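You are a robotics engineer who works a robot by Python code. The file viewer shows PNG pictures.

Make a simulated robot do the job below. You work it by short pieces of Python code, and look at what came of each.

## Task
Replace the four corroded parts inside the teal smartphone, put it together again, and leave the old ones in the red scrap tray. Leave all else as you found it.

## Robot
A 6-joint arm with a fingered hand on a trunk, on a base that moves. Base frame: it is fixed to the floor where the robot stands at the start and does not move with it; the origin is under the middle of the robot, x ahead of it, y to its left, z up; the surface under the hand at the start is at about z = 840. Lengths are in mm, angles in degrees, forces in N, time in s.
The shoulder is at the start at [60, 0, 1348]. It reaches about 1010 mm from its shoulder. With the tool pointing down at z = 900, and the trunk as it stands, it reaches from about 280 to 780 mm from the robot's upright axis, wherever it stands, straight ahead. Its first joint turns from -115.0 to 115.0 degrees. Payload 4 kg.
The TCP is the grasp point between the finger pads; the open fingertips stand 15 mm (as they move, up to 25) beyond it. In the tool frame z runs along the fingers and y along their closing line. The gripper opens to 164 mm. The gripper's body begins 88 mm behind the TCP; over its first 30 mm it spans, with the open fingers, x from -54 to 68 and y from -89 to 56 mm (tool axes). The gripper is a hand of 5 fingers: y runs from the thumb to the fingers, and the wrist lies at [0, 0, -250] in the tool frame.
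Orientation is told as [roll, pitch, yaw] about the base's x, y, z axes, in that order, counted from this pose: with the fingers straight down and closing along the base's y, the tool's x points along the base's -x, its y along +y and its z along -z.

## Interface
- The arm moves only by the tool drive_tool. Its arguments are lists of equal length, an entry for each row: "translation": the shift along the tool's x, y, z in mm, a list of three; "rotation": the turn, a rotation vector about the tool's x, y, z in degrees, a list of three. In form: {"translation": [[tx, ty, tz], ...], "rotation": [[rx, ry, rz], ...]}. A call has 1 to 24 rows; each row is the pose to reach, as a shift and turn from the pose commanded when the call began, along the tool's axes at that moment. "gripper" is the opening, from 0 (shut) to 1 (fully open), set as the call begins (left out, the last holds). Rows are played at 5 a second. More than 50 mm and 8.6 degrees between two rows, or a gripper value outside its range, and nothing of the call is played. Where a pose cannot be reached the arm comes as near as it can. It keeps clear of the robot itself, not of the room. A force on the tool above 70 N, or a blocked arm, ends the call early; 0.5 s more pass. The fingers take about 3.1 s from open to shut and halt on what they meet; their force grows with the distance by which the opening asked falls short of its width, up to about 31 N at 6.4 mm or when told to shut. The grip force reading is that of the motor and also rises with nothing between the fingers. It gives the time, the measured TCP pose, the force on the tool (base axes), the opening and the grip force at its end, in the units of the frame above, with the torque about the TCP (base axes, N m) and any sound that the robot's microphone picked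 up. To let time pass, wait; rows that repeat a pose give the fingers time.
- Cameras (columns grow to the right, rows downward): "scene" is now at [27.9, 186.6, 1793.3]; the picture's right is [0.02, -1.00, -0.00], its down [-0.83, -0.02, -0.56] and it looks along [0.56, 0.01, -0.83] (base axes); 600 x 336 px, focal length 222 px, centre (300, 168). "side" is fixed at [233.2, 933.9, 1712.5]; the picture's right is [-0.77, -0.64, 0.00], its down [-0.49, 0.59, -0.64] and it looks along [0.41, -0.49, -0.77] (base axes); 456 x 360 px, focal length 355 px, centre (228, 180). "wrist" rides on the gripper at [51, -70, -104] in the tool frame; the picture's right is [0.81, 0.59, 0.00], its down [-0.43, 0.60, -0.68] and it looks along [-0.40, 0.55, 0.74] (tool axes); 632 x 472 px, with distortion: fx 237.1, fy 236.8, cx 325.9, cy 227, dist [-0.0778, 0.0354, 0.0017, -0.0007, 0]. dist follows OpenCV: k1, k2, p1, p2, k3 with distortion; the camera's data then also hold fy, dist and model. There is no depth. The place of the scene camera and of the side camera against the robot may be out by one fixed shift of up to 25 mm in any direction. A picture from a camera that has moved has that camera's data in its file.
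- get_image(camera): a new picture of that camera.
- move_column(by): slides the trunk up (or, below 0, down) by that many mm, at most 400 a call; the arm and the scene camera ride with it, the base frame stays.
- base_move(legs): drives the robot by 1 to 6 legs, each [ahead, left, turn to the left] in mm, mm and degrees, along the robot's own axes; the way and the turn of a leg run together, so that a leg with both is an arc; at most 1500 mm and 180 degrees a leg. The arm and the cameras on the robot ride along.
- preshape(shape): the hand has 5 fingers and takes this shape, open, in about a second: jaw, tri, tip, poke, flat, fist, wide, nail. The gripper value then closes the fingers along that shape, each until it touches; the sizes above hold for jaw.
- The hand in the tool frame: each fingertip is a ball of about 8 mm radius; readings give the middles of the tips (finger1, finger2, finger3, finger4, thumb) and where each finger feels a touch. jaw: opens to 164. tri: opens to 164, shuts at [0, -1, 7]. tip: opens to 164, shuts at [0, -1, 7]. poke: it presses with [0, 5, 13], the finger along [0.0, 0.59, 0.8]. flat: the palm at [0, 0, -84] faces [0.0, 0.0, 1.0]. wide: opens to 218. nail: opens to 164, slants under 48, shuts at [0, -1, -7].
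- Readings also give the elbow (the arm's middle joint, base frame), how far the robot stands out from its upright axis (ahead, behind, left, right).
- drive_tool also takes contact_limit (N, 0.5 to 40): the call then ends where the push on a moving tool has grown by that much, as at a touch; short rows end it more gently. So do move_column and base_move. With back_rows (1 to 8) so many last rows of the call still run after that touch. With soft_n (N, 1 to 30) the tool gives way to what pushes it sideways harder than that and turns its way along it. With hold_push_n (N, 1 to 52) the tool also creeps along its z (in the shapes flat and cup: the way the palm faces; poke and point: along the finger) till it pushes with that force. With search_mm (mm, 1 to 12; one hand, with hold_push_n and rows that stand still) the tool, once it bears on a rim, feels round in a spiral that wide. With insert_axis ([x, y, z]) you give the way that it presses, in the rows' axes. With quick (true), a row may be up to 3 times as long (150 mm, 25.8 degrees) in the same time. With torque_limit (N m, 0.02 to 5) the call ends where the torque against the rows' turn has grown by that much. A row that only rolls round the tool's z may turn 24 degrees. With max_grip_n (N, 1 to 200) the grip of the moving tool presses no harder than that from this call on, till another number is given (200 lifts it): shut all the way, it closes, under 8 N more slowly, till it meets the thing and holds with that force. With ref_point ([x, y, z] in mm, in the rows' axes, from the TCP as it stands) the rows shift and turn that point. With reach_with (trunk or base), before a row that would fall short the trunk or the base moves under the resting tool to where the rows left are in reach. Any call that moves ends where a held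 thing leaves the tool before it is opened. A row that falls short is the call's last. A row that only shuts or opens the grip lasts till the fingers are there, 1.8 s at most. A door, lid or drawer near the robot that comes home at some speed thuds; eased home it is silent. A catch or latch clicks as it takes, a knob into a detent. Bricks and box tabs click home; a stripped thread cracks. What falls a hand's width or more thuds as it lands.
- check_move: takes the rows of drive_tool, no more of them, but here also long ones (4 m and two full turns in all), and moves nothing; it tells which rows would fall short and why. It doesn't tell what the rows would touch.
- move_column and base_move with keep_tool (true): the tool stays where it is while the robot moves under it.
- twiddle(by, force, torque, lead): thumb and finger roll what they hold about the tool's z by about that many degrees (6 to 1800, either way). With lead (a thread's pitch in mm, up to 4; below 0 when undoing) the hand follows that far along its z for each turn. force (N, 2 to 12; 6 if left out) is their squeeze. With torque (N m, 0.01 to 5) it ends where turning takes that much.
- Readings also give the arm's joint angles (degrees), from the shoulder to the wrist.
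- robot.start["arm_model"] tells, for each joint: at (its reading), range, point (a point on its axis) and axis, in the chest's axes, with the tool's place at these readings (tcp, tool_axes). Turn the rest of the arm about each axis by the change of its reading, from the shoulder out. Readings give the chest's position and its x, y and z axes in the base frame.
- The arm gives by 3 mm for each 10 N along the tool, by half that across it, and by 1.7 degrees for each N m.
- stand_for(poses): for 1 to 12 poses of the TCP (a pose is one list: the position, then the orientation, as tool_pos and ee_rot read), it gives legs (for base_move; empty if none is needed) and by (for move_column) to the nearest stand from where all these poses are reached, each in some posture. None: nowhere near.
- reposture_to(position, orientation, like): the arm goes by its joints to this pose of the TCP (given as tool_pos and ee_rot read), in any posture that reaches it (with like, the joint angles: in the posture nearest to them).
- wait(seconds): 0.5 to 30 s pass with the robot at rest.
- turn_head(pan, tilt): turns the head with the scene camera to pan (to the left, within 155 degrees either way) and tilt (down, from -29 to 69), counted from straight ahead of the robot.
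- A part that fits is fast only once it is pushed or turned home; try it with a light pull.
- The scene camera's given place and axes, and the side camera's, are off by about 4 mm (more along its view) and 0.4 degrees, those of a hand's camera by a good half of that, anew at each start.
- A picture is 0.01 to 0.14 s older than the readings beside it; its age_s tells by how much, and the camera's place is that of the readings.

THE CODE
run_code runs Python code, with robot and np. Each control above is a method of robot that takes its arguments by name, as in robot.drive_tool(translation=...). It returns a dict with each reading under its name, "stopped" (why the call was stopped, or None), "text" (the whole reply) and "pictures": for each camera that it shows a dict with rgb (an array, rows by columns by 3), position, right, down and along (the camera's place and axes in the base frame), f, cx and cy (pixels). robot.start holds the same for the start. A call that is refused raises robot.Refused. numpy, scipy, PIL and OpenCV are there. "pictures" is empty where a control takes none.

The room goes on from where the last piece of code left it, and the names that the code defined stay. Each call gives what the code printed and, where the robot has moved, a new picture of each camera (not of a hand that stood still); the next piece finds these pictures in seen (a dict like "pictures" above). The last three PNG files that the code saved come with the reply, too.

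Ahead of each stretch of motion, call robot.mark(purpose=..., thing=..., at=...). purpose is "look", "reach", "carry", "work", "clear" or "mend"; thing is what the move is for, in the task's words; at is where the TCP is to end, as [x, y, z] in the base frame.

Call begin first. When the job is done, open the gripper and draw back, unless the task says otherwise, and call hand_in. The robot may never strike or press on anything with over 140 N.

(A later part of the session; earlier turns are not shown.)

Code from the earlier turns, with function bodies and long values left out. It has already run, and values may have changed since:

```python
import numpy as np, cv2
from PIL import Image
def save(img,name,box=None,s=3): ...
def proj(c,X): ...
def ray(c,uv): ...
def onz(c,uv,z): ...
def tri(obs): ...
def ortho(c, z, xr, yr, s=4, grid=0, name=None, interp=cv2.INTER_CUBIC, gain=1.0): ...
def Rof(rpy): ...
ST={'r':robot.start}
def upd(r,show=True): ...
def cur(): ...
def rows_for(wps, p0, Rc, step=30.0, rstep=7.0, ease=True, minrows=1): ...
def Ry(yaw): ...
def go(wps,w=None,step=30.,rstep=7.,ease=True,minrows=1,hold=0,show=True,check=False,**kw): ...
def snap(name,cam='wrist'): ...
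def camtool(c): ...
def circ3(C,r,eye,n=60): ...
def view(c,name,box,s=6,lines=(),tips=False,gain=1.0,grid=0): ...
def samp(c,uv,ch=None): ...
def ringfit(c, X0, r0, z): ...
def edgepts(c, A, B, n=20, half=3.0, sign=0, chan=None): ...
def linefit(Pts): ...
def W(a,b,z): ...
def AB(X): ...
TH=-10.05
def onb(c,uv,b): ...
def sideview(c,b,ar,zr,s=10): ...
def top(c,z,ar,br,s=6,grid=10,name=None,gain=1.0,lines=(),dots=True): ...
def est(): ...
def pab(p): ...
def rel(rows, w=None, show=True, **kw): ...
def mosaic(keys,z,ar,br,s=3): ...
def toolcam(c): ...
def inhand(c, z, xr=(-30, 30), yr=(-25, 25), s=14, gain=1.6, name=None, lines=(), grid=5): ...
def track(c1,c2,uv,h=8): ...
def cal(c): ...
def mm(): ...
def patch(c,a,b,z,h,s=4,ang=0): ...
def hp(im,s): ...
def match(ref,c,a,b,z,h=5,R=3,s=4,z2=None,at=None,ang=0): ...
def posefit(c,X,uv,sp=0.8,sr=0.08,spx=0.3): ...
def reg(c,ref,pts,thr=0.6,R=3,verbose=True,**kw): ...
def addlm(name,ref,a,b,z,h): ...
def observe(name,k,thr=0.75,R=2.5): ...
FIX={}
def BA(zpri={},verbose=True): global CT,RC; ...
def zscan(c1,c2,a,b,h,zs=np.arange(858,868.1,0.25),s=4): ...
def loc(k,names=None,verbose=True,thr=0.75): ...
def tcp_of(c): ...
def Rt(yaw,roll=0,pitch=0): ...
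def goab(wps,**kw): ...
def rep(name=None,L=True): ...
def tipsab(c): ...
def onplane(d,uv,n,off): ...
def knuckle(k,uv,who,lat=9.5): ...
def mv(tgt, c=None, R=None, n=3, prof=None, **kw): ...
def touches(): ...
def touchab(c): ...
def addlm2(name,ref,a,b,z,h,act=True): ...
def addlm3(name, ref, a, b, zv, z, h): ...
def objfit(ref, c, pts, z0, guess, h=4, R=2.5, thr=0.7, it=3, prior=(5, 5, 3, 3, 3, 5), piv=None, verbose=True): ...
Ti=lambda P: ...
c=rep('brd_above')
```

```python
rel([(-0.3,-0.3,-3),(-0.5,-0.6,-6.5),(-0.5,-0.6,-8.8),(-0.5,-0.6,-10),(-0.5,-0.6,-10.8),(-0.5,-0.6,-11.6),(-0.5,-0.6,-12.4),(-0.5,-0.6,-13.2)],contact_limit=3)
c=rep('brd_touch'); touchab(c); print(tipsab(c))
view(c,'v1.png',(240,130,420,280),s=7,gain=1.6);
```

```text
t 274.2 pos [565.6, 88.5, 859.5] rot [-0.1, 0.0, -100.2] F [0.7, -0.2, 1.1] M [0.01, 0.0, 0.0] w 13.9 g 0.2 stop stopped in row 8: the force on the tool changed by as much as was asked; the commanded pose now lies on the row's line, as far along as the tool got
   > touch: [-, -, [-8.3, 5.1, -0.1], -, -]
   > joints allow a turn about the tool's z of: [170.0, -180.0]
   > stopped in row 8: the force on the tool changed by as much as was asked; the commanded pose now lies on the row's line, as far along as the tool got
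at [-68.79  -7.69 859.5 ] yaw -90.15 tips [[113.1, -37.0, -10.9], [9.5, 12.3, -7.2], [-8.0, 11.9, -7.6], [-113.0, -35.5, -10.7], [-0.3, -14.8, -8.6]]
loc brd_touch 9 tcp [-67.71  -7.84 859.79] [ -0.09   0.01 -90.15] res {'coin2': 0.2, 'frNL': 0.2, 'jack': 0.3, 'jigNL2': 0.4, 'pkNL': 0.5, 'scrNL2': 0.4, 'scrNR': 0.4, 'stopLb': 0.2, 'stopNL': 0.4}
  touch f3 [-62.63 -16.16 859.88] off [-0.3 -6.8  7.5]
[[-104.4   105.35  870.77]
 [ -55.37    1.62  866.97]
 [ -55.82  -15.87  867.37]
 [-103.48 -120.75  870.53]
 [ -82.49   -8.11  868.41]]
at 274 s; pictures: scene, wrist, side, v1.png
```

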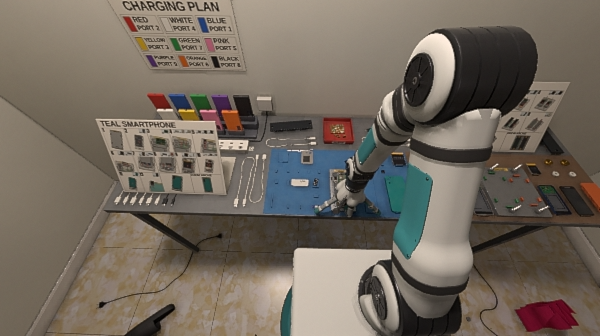

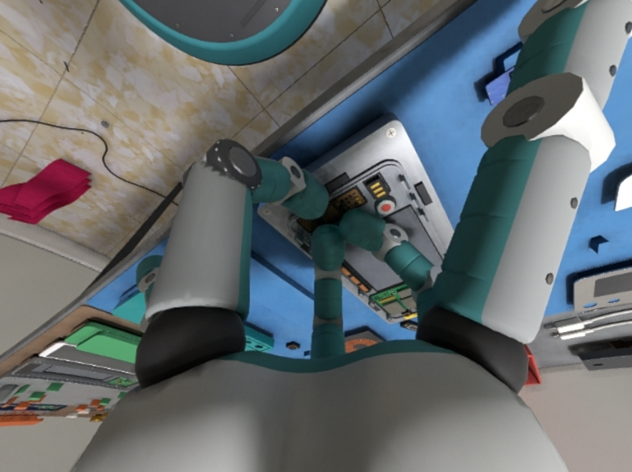

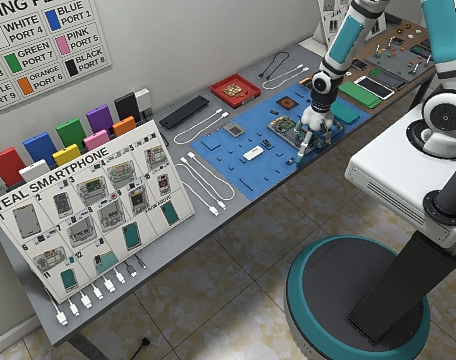

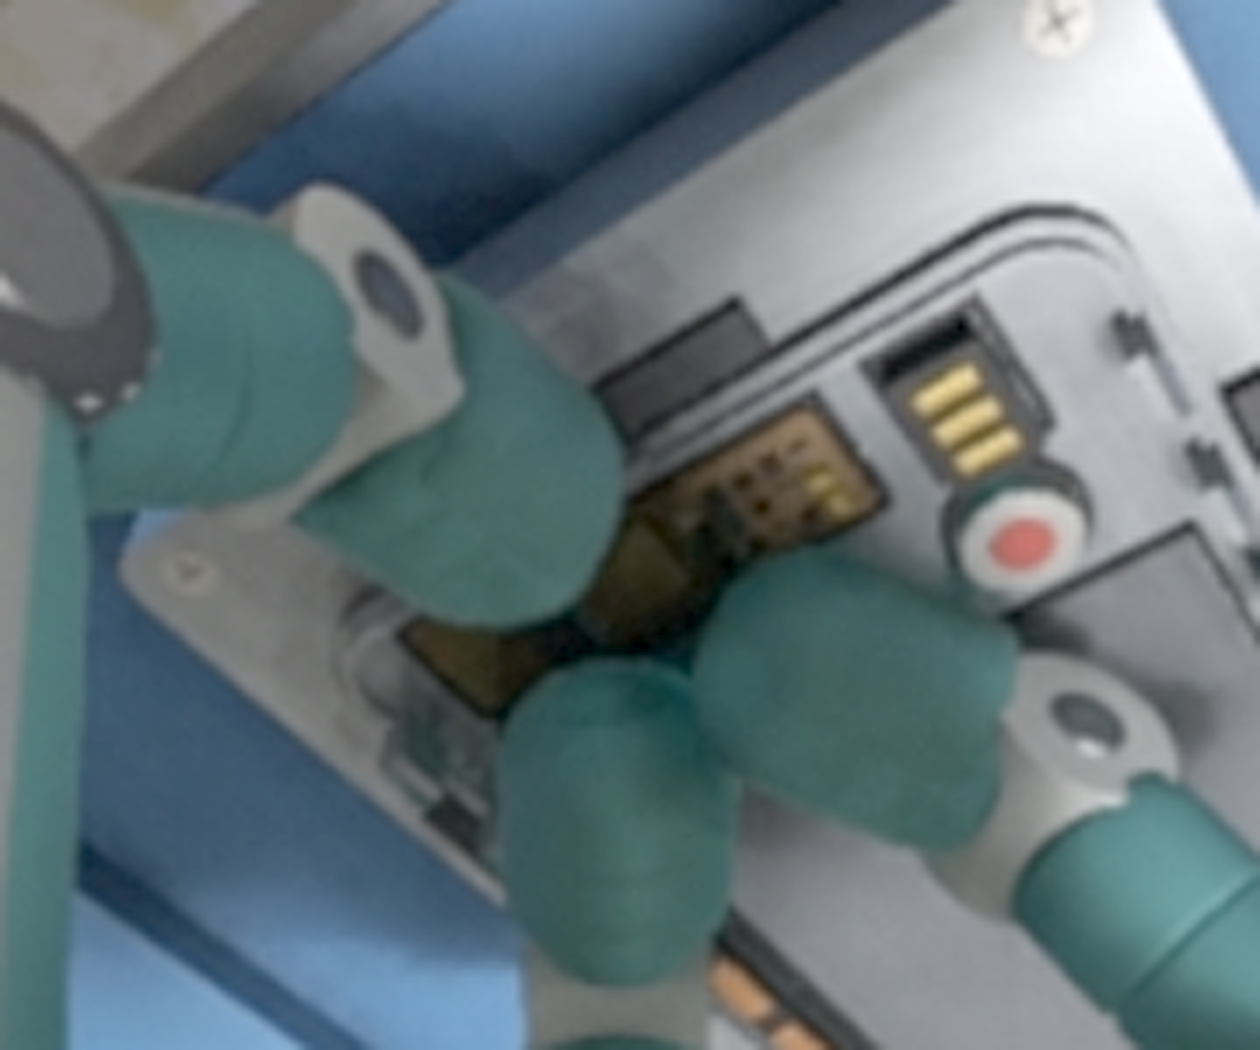

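```python
rel([(-0.5,0.4,-0.2),(-1,0.8,-0.6),(-1.3,1,-1),(-1.3,1,-1.4),(-1.3,1,-1.7),(-1.3,1,-1.7)],w=0,max_grip_n=3)
c=rep('brd_grip0'); touchab(c); print(tipsab(c))
rel([(0,0,-0.3),(0,0,-0.6),(0,0,-0.6),(0,0,-0.6)],w=0,max_grip_n=16)
c=rep('brd_grip'); touchab(c); print(tipsab(c))
view(c,'v1.png',(240,130,420,280),s=7,gain=1.6);
```

```text
t 276.1 pos [566.0, 89.0, 860.7] rot [0.0, 0.0, -100.2] F [2.9, 0.0, 5.4] M [-0.01, 0.0, 0.02] w 3.6 g 3.3 stop None
   > touch: [-, [4.2, 4.3, -1.1], [-3.7, 3.8, -1.3], -, [0.0, -4.3, 0.4]]
   > joints allow a turn about the tool's z of: [170.0, -180.0]
at [-68.49  -7.13 860.7 ] yaw -90.15 tips [[101.8, -31.9, -1.5], [5.8, 8.5, -7.2], [-6.9, 8.0, -7.8], [-102.2, -32.5, -2.5], [0.4, -10.1, -7.3]]
loc brd_grip0 8 tcp [-67.9   -6.79 860.49] [ -0.    -0.   -90.14] res {'coin2': 0.2, 'frNL': 0.2, 'jack': 0.2, 'jigNL2': 0.3, 'pkNL': 0.6, 'scrNL2': 0.5, 'stopLb': 0.1, 'stopNL': 0.5}
  touch f2 [-63.59  -2.6  861.58] off [-1.6 -4.2  6.1]
  touch f3 [-64.11 -10.5  861.79] off [ 3.2 -4.2  6.5]
  touch th [-72.2   -6.78 860.09] off [-0.4  5.8  7.7]
[[ -99.56   95.09  861.98]
 [ -59.39   -1.01  867.68]
 [ -59.92  -13.71  868.29]
 [-100.64 -108.91  862.99]
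 [ -78.     -6.36  867.79]]
t 277.0 pos [565.8, 89.0, 860.6] rot [0.0, 0.0, -100.2] F [2.5, -1.5, 5.0] M [0.02, 0.0, -0.01] w 3.6 g 15.3 stop None
   > mean force: [2.45, -0.01, 5.21]
   > touch: [-, [3.5, 4.5, -0.7], [-4.3, 4.2, -1.7], -, [0.4, -3.3, -0.1]]
   > joints allow a turn about the tool's z of: [170.0, -180.0]
at [-68.68  -7.17 860.6 ] yaw -90.15 tips [[92.0, -30.3, 4.0], [5.8, 8.5, -7.2], [-6.9, 8.0, -7.8], [-91.7, -30.1, 3.9], [-0.2, -8.5, -6.9]]
loc brd_grip 7 tcp [-68.16  -6.8  860.43] [ -0.    -0.   -90.14] res {'coin2': 0.2, 'frNL': 0.3, 'jack': 0.2, 'jigNL2': 0.1, 'pkNL': 0.5, 'stopLb': 0.1, 'stopNL': 0.5}
  touch f2 [-63.65  -3.31 861.13] off [-2.3 -4.   6.5]
  touch f3 [-63.97 -11.11 862.13] off [ 2.6 -3.8  6.1]
  touch th [-71.46  -6.39 860.53] off [0.6 5.2 6.8]
[[-98.24  85.28 856.43]
 [-59.65  -1.02 867.63]
 [-60.18 -13.72 868.23]
 [-98.48 -98.42 856.54]
 [-76.66  -6.98 867.33]]
at 277 s; pictures: scene, wrist, side, v1.png
```

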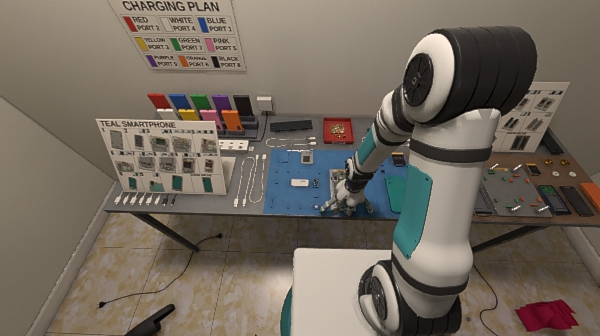

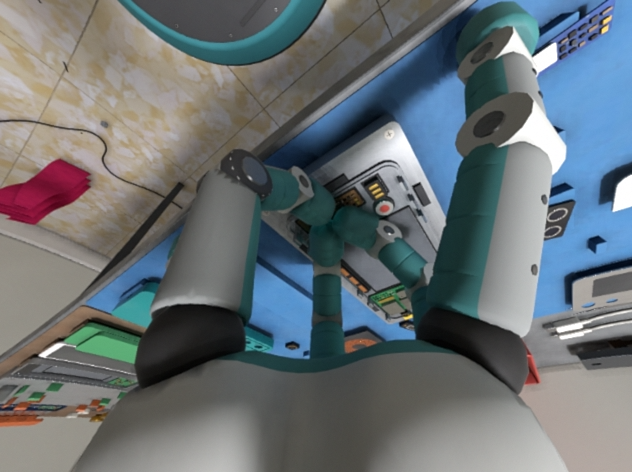

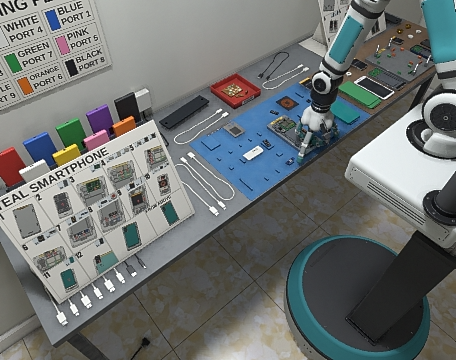

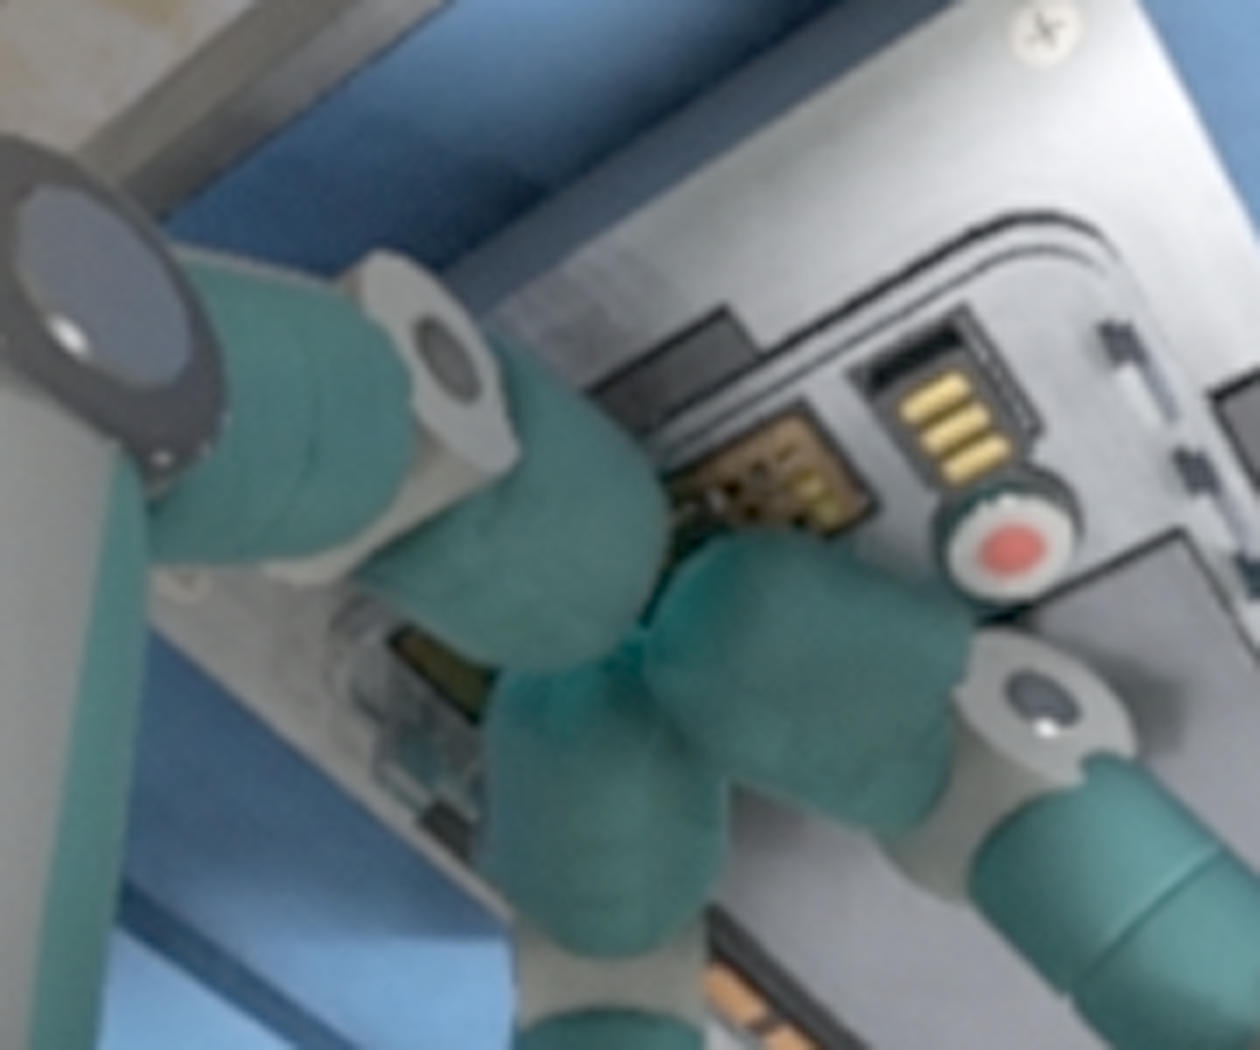

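```python
robot.mark(purpose='work',thing='pull the corroded charging board out',at=W(-68,-6.8,868).tolist())
rel([(min(0.4,0.2*i),0,1.1*i) for i in range(1,10)],contact_limit=26)
c=rep('brd_pull'); touchab(c); print(tipsab(c))
view(c,'v1.png',(240,130,420,280),s=7,gain=1.6);
```

```text
t 279.1 pos [563.5, 90.6, 868.1] rot [-0.1, 0.0, -100.2] F [-0.7, 1.0, -0.7] M [-0.01, -0.01, -0.01] w 2.8 g 16.0 stop None
   > touch: [-, [4.3, 3.8, -1.0], [-3.4, 3.6, -1.1], -, [0.3, -4.2, -0.1]]
   > joints allow a turn about the tool's z of: [170.0, -180.0]
   > heard: pop
at [-71.23  -5.99 868.1 ] yaw -90.15 tips [[89.7, -28.7, 4.8], [6.1, 7.8, -7.1], [-6.9, 8.2, -6.8], [-88.8, -29.2, 5.2], [-0.2, -8.5, -6.9]]
loc brd_pull 8 tcp [-68.83  -6.49 867.91] [ -0.1   -0.   -90.14] res {'coin2': 0.1, 'frNL': 0.1, 'jack': 0.2, 'jigNL2': 0.2, 'pkNL': 0.5, 'scrNL2': 0.5, 'stopLb': 0.1, 'stopNL': 0.4}
  touch f2 [-65.02  -2.2  868.9 ] off [-1.8 -4.   6.1]
  touch f3 [-65.24  -9.9  869.  ] off [ 3.5 -4.6  5.7]
  touch th [-73.03  -6.18 868.02] off [0.5 4.3 6.8]
[[-97.32  83.28 863.15]
 [-61.    -0.41 875.  ]
 [-60.63 -13.41 874.7 ]
 [-98.26 -95.22 862.77]
 [-77.32  -6.67 874.82]]
at 279 s; pictures: scene, wrist, side, v1.png
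```

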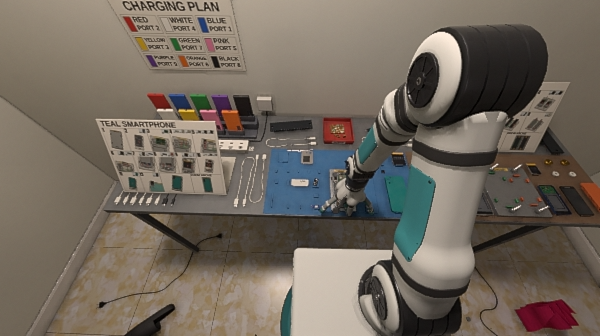

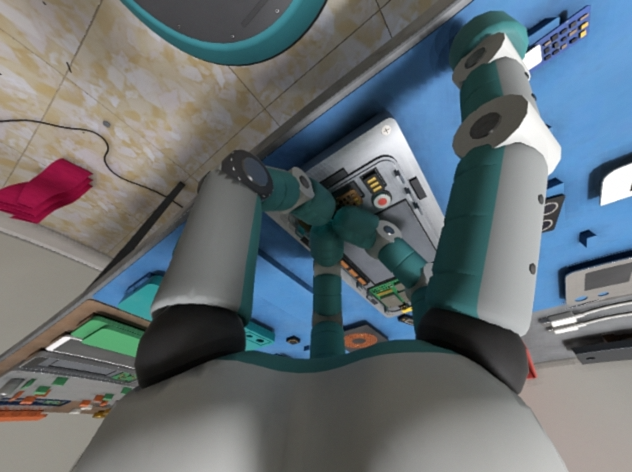

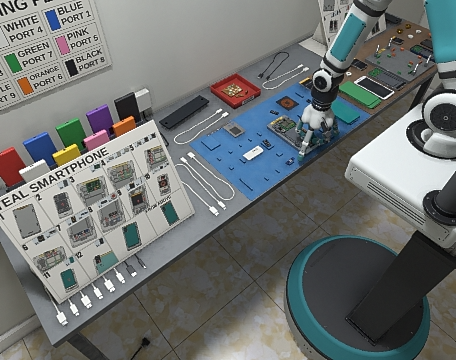

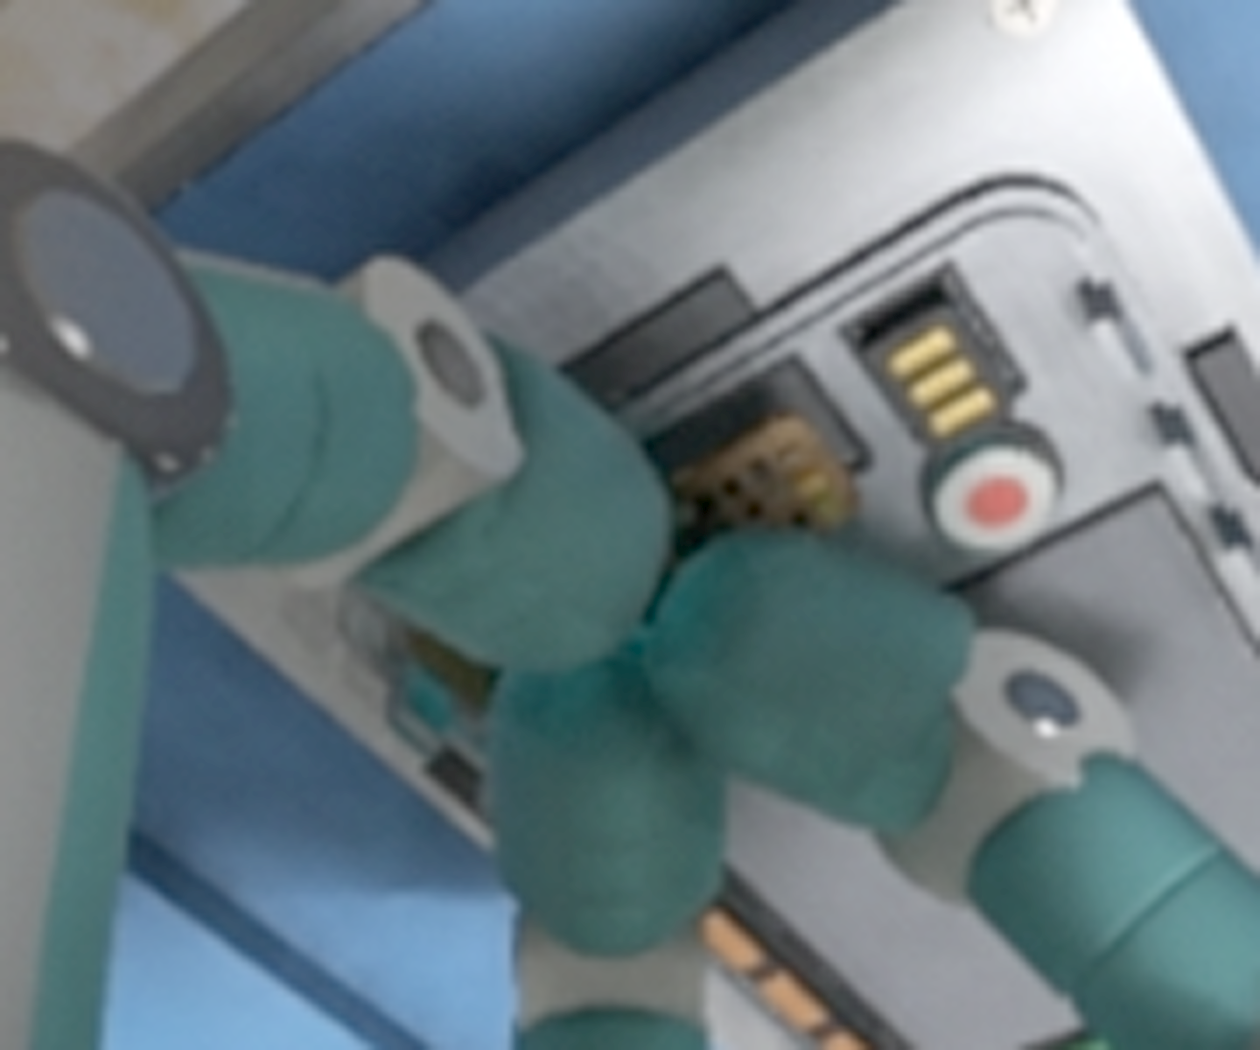

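```python
robot.mark(purpose='carry',thing='corroded charging board to the red scrap tray',at=W(296,34,851).tolist())
goab([(-68,-6.3,881,-90),(-42,-4,898,-91),(272,31,902,-116),(296,34,888,-118),(296,34,863,-118)],step=27,rstep=7,max_grip_n=7)
c=rep('brd_overtray',L=False); touchab(c)
if ST['r']['stopped'] is None:
    rel([(0,0,-4),(0,0,-8),(0,0,-10.5),(0,0,-12),(0,0,-13.5),(0,0,-15),(0,0,-16.5)],contact_limit=7)
    c=rep('brd_intray',L=False); touchab(c)
view(c,'v1.png',(0,0,632,472),s=2,gain=1.2);
```

```text
t 283.7 pos [933.8, 67.7, 863.7] rot [0.4, 0.1, -127.7] F [-0.5, 0.2, 1.1] M [0.0, -0.04, 0.0] w 3.6 g 6.9 stop None
   > touch: [-, [3.1, 5.9, -2.3], [-3.0, 4.7, -1.5], -, [0.2, -4.3, -0.7]]
   > joints allow a turn about the tool's z of: [130.0, -200.0]
at [297.39  36.08 863.7 ] yaw -117.65 tips [[89.7, -28.7, 4.8], [8.1, 8.5, -6.5], [-7.1, 7.9, -7.9], [-88.8, -29.2, 5.2], [-0.2, -8.5, -6.9]]
  touch f2 [304.03  36.09 866.05] off [-5.  -2.6  4.2]
  touch f3 [300.15  31.24 865.23] off [ 4.1 -3.2  6.4]
  touch th [293.67  38.25 864.37] off [0.4 4.2 6.2]
t 285.8 pos [934.6, 65.7, 851.2] rot [0.0, 0.0, -127.7] F [-0.6, 1.3, 2.2] M [0.09, 0.04, -0.01] w 3.6 g 6.6 stop stopped in row 7: the force on the tool changed by as much as was asked; the commanded pose now lies on the row's line, as far along as the tool got
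   > touch: [[90.4, -29.2, 11.1], [2.9, 5.0, -2.4], [-3.7, 4.4, -1.3], [-89.8, -29.1, 12.2], [0.3, -4.6, -0.4]]
   > joints allow a turn about the tool's z of: [130.0, -200.0]
   > stopped in row 7: the force on the tool changed by as much as was asked; the commanded pose now lies on the row's line, as far along as the tool got
at [298.52  34.25 851.2 ] yaw -117.65 tips [[89.7, -28.7, 4.8], [8.1, 8.5, -6.5], [-7.1, 7.9, -7.9], [-90.1, -29.0, 3.9], [-0.2, -8.5, -6.9]]
  touch f1 [314.61 127.88 840.1 ] off [ 0.7 -0.5  6.3]
  touch f2 [304.3  34.5 853.6] off [-5.2 -3.5  4.1]
  touch f3 [300.7   28.93 852.5 ] off [ 3.4 -3.5  6.6]
  touch f4 [231.07 -31.79 839.  ] off [ 0.3 -0.1  8.3]
  touch th [294.59  36.65 851.6 ] off [0.5 3.9 6.5]
at 286 s; pictures: scene, wrist, side, v1.png
```

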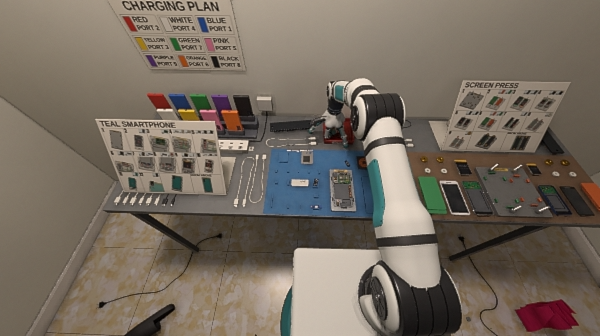

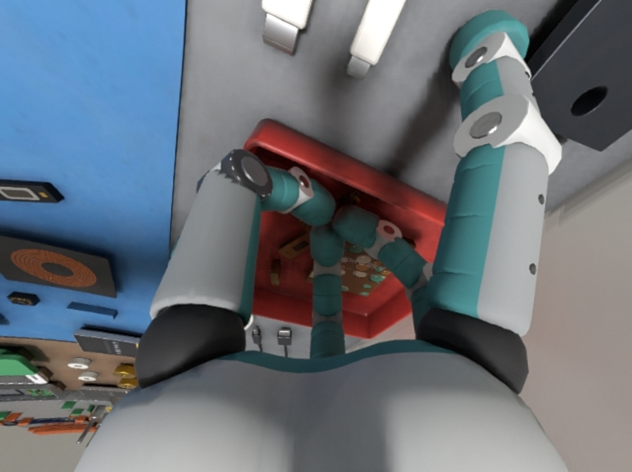

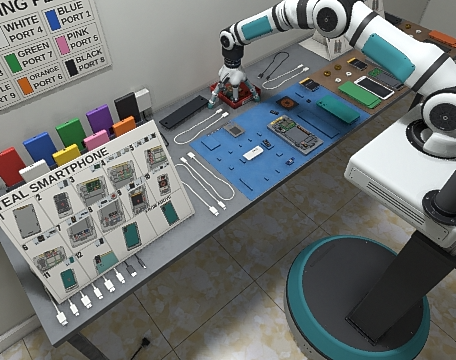

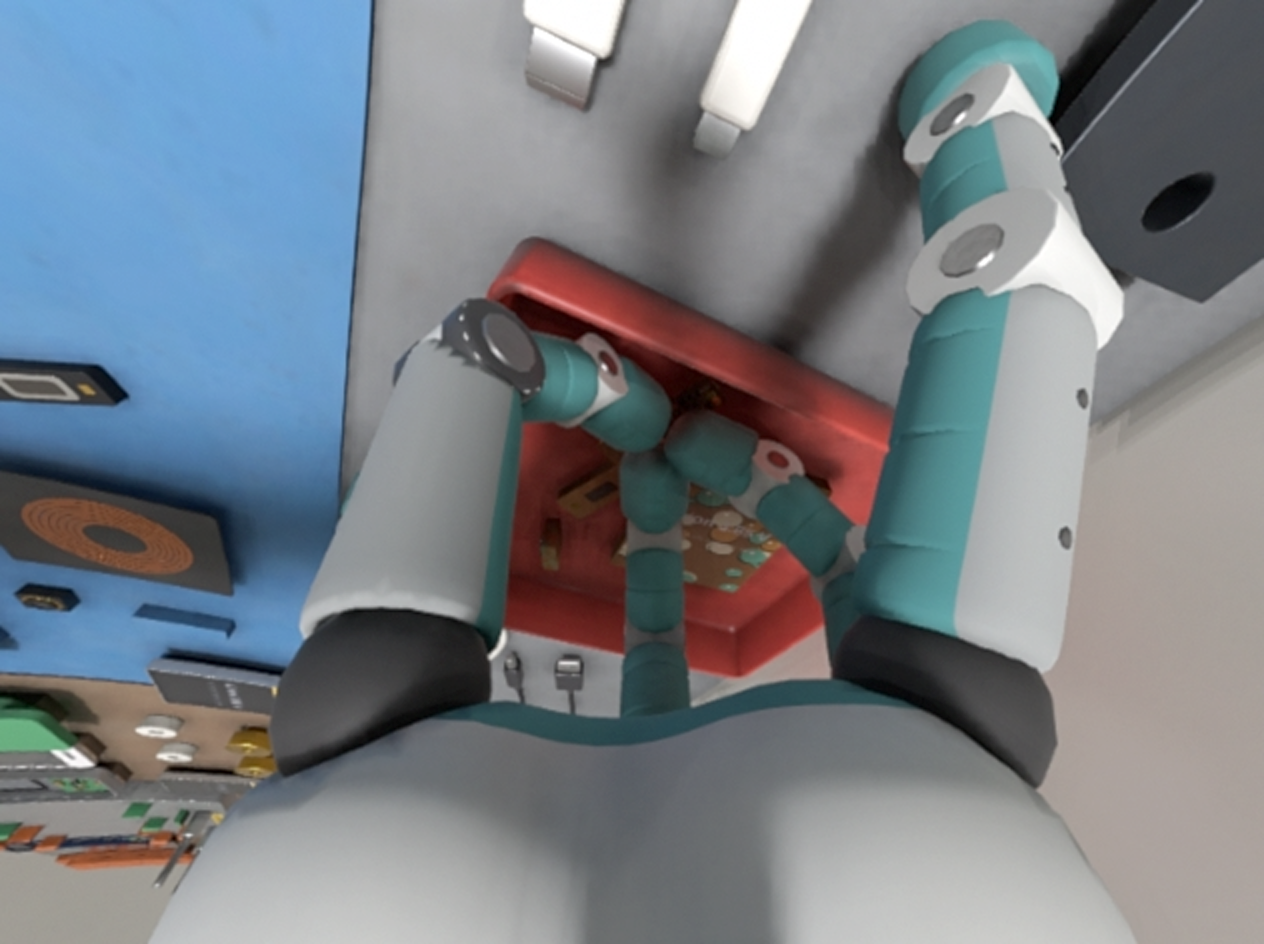

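```python
robot.mark(purpose='clear',thing='corroded charging board in the tray',at=W(280,25,900).tolist())
rel([(0,0,0),(0,0,0.5),(0,0,3),(0,0,14),(-1,-1,28),(-6,-4,40),(-16,-11,47)],w=13,max_grip_n=200)
c=rep('brd_left',L=False)
top(c,846,(245,405),(-80,75),s=5,gain=1.3,name='v1.png',grid=20)
ims=[]
for k in ['fall2','fall3','fall4','fall6','brd_intray','bot_above','brd_above','fall1']:
    cc=FIX.get(k) or cal(k)
    im=top(cc,847,(72,118),(-210,-160),s=7,grid=10,gain=1.4,dots=False); cv2.putText(im,k+str(pab(cc['position']).round()),(10,310),0,0.5,(255,0,0),1); ims.append(im)
Image.fromarray(np.vstack([np.hstack(ims[i:i+4]) for i in range(0,8,4)])).save('v2.png')
ims=[]
for k in ['cam_overtray','fall1','fall2','fall4','fall5','in2']:
    cc=FIX.get(k) or cal(k)
    im=top(cc,858,(48,82),(8,42),s=14,grid=5,gain=1.1,dots=False); cv2.putText(im,k+str(pab(cc['position']).round()),(10,460),0,0.5,(255,0,0),1); ims.append(im)
Image.fromarray(np.vstack([np.hstack(ims[i:i+3]) for i in range(0,6,3)])).save('v3.png')
```

```text
t 288.5 pos [914.7, 57.7, 896.2] rot [0.1, 0.1, -127.7] F [1.1, -0.4, -0.6] M [-0.01, -0.02, 0.05] w 13.3 g 0.0 stop None
   > joints allow a turn about the tool's z of: [140.0, -200.0]
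at [280.32  22.9  896.2 ] yaw -117.65 tips [[112.0, -35.9, -9.1], [8.6, 11.6, -7.0], [-7.5, 12.5, -6.6], [-113.0, -36.9, -10.9], [-0.2, -15.1, -6.8]]
at 288 s; pictures: scene, wrist, side, v1.png, v2.png, v3.png
```

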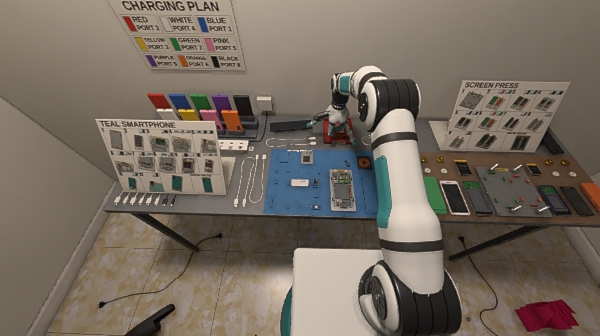

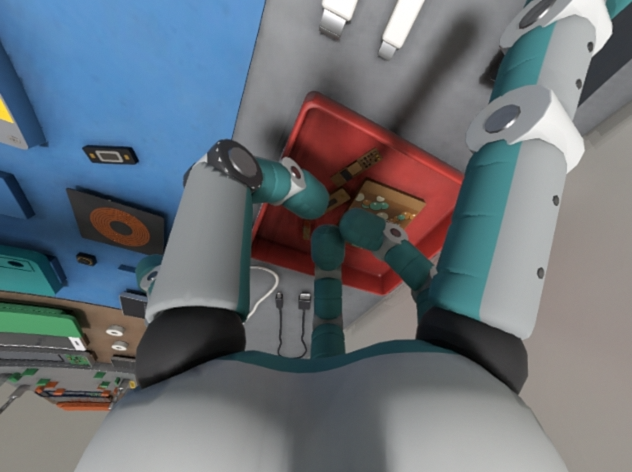

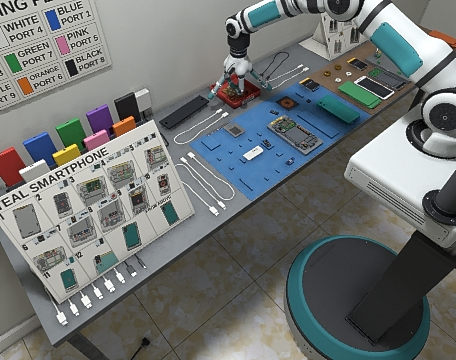

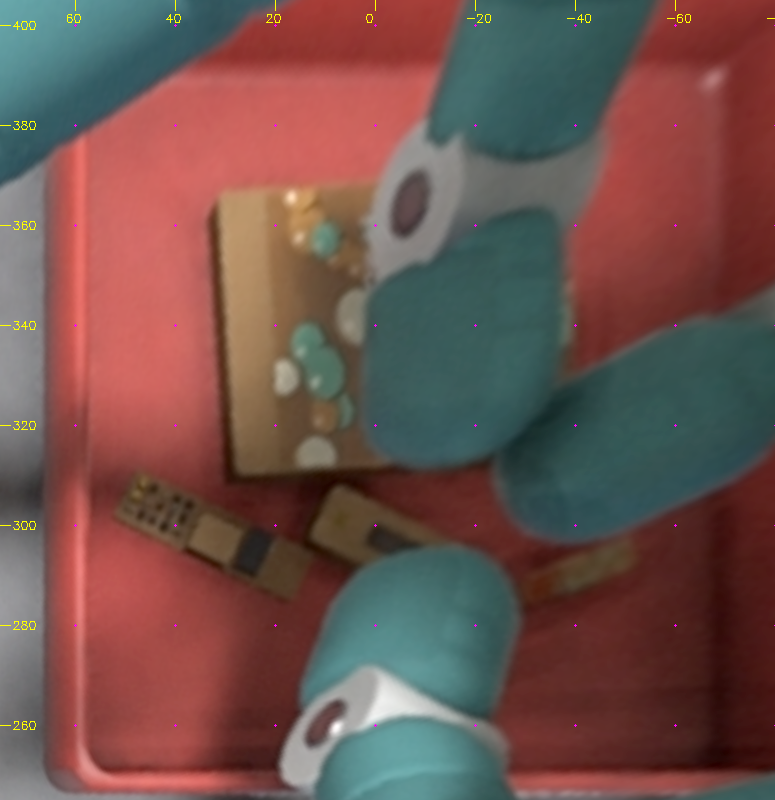

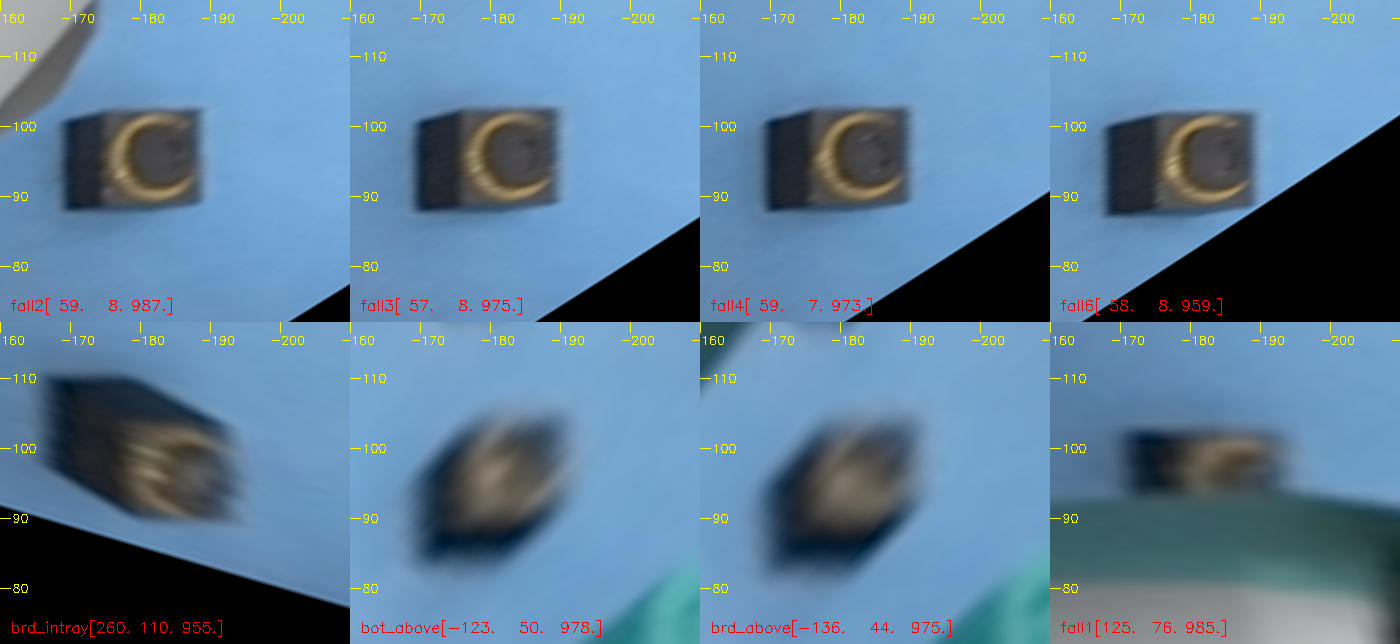

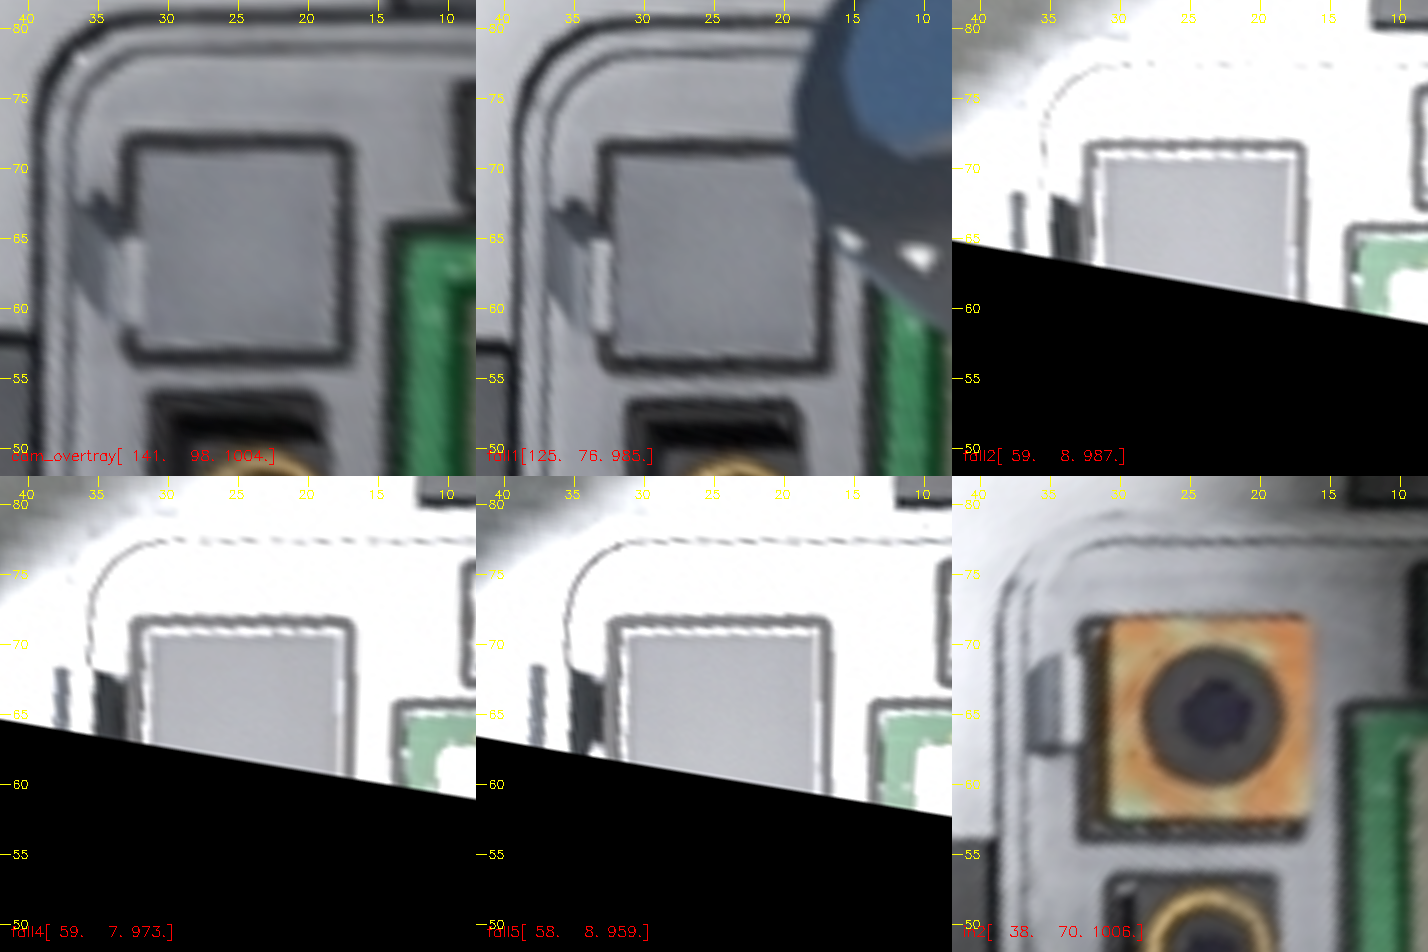

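```python
def chk(wps):
    p0,Rc=cur(); tr=[(Rc.T@(W(*w[:3])-p0)).tolist() for w in wps]; ro=[]
    y0=ST['r']['ee_rot'][2]-TH; y0=(y0+270)%360-270
    for w in wps: ro.append([0,0,-(w[3]-y0)])
    return robot.check_move(translation=tr,rotation=ro)['text']
print(ST['r']['text'])
for y in (90,95,100):
    print(y,chk([(96,-183,890,-87.5),(96,-183,846,-87.5),(96,-183,880,-87.5),(85,-110,890,-20),(72,-30,890,50),(64,25,880,y),(64,25,861,y)]))
print(robot.start['arm_model'])
```

```text
time: 288.5
tool_pos: [914.7, 57.7, 896.2]
ee_rot: [0.1, 0.1, -127.7]
force: [1.1, -0.4, -0.6]
moment: [-0.01, -0.02, 0.05]
width: 13.3
grasp_force: 0.0
shape: nail
fingertips: [[112.0, -35.9, -9.1], [8.6, 11.6, -7.0], [-7.5, 12.5, -6.6], [-113.0, -36.9, -10.9], [-0.2, -15.1, -6.8]]
joint angles: [-4.9, 59.1, 0.0, 65.6, 0.0, 54.9, 33.1]
elbow: [561.3, 87.5, 1343.0]
joints allow a turn about the tool's z of: [140.0, -200.0]
trunk travel left (down, up): [-727.0, 263.0]
robot x, y, heading: [178.6, 124.4, -9.3]
stands out: [809.0, 335.0, 314.0, 308.0]
chest position: [181.0, 123.4, 1199.3]
chest axes: [[0.9862, -0.1653, -0.0023], [0.1653, 0.9862, -0.001], [0.0024, 0.0007, 1.0]]
head pan, tilt: [1.1, 55.8]
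90 every row is in reach
fingertips at the last pose, as now bent (base frame): [[718.0, -17.0, 871.0], [689.0, 92.0, 869.0], [692.0, 109.0, 869.0], [759.0, 204.0, 873.0], [717.0, 96.0, 869.0]]
95 every row is in reach
fingertips at the last pose, as now bent (base frame): [[728.0, -15.0, 871.0], [690.0, 91.0, 869.0], [691.0, 108.0, 869.0], [750.0, 208.0, 873.0], [717.0, 98.0, 869.0]]
100 would fall short: row 6, 7 (row 6: joint 6 at its end (1 is at the shoulder); short by 4.0 mm and 6.0 degrees; no clear posture reaches the last pose from here; it does with the base 71.0 mm ahead and 71.0 to the left; it does with the tool turned by [0.0, -15.0, 0.0] degrees about the base axes; with reach_with the robot looks for a place from which the rows are in reach)
fingertips at the last pose, as now bent (base frame): [[738.0, -12.0, 871.0], [690.0, 90.0, 869.0], [691.0, 107.0, 869.0], [740.0, 212.0, 873.0], [718.0, 99.0, 869.0]]
{'at': [37.92, 34.72, 0.0, 118.73, -0.01, 26.54, -127.92], 'range': [[-112.0, 112.0], [-18.0, 155.0], [0.0, 0.0], [2.0, 147.0], [-164.0, 164.0], [-81.0, 81.0], [-172.0, 172.0]], 'point': [[58.6, 0.4, -99.6], [58.5, 0.4, 0.4], [105.9, -36.6, 87.5], [241.9, -142.7, 268.4], [315.1, -199.7, 170.2], [412.3, -275.3, -75.5], [412.4, -275.3, -145.5]], 'axis': [[0.0011, -0.0003, -1.0], [0.6146, 0.7888, 0.0005], [0.0, 0.0, 0.0], [0.6146, 0.7888, 0.0005], [0.3536, -0.275, -0.8941], [0.6145, 0.7889, 0.0004], [0.0012, -0.0004, -1.0]], 'slides': [False, False, False, False, False, False, False], 'tcp': [412.6, -275.4, -325.6], 'tool_axes': [[-1.0, 0.0, -0.0012], [0.0, 1.0, -0.0004], [0.0012, -0.0004, -1.0]]}
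at 288 s; pictures: scene, wrist, side
```

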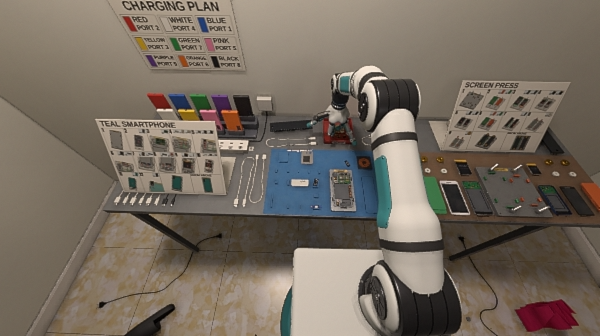

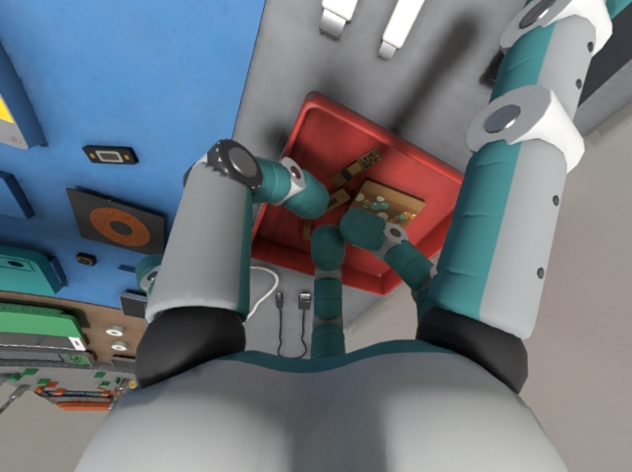

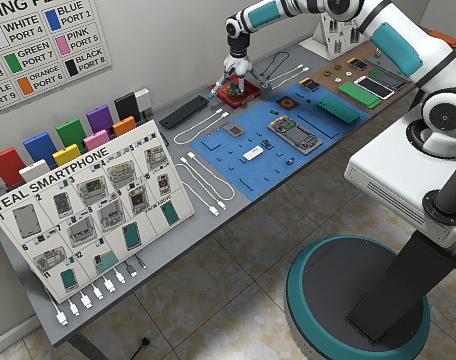

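```python
for cam in ['scene','side','wrist']:
    r=robot.get_image(camera=cam)
    c=r['pictures'][cam]
    Image.fromarray(c['rgb']).resize((c['rgb'].shape[1]*2,c['rgb'].shape[0]*2),Image.LANCZOS).save(f'now_{cam}.png')
```

```text
(c, name, box, s=6, lines=(), tips=False, gain=1.0, grid=0)
at 288 s; pictures: now_scene.png, now_side.png, now_wrist.png
```

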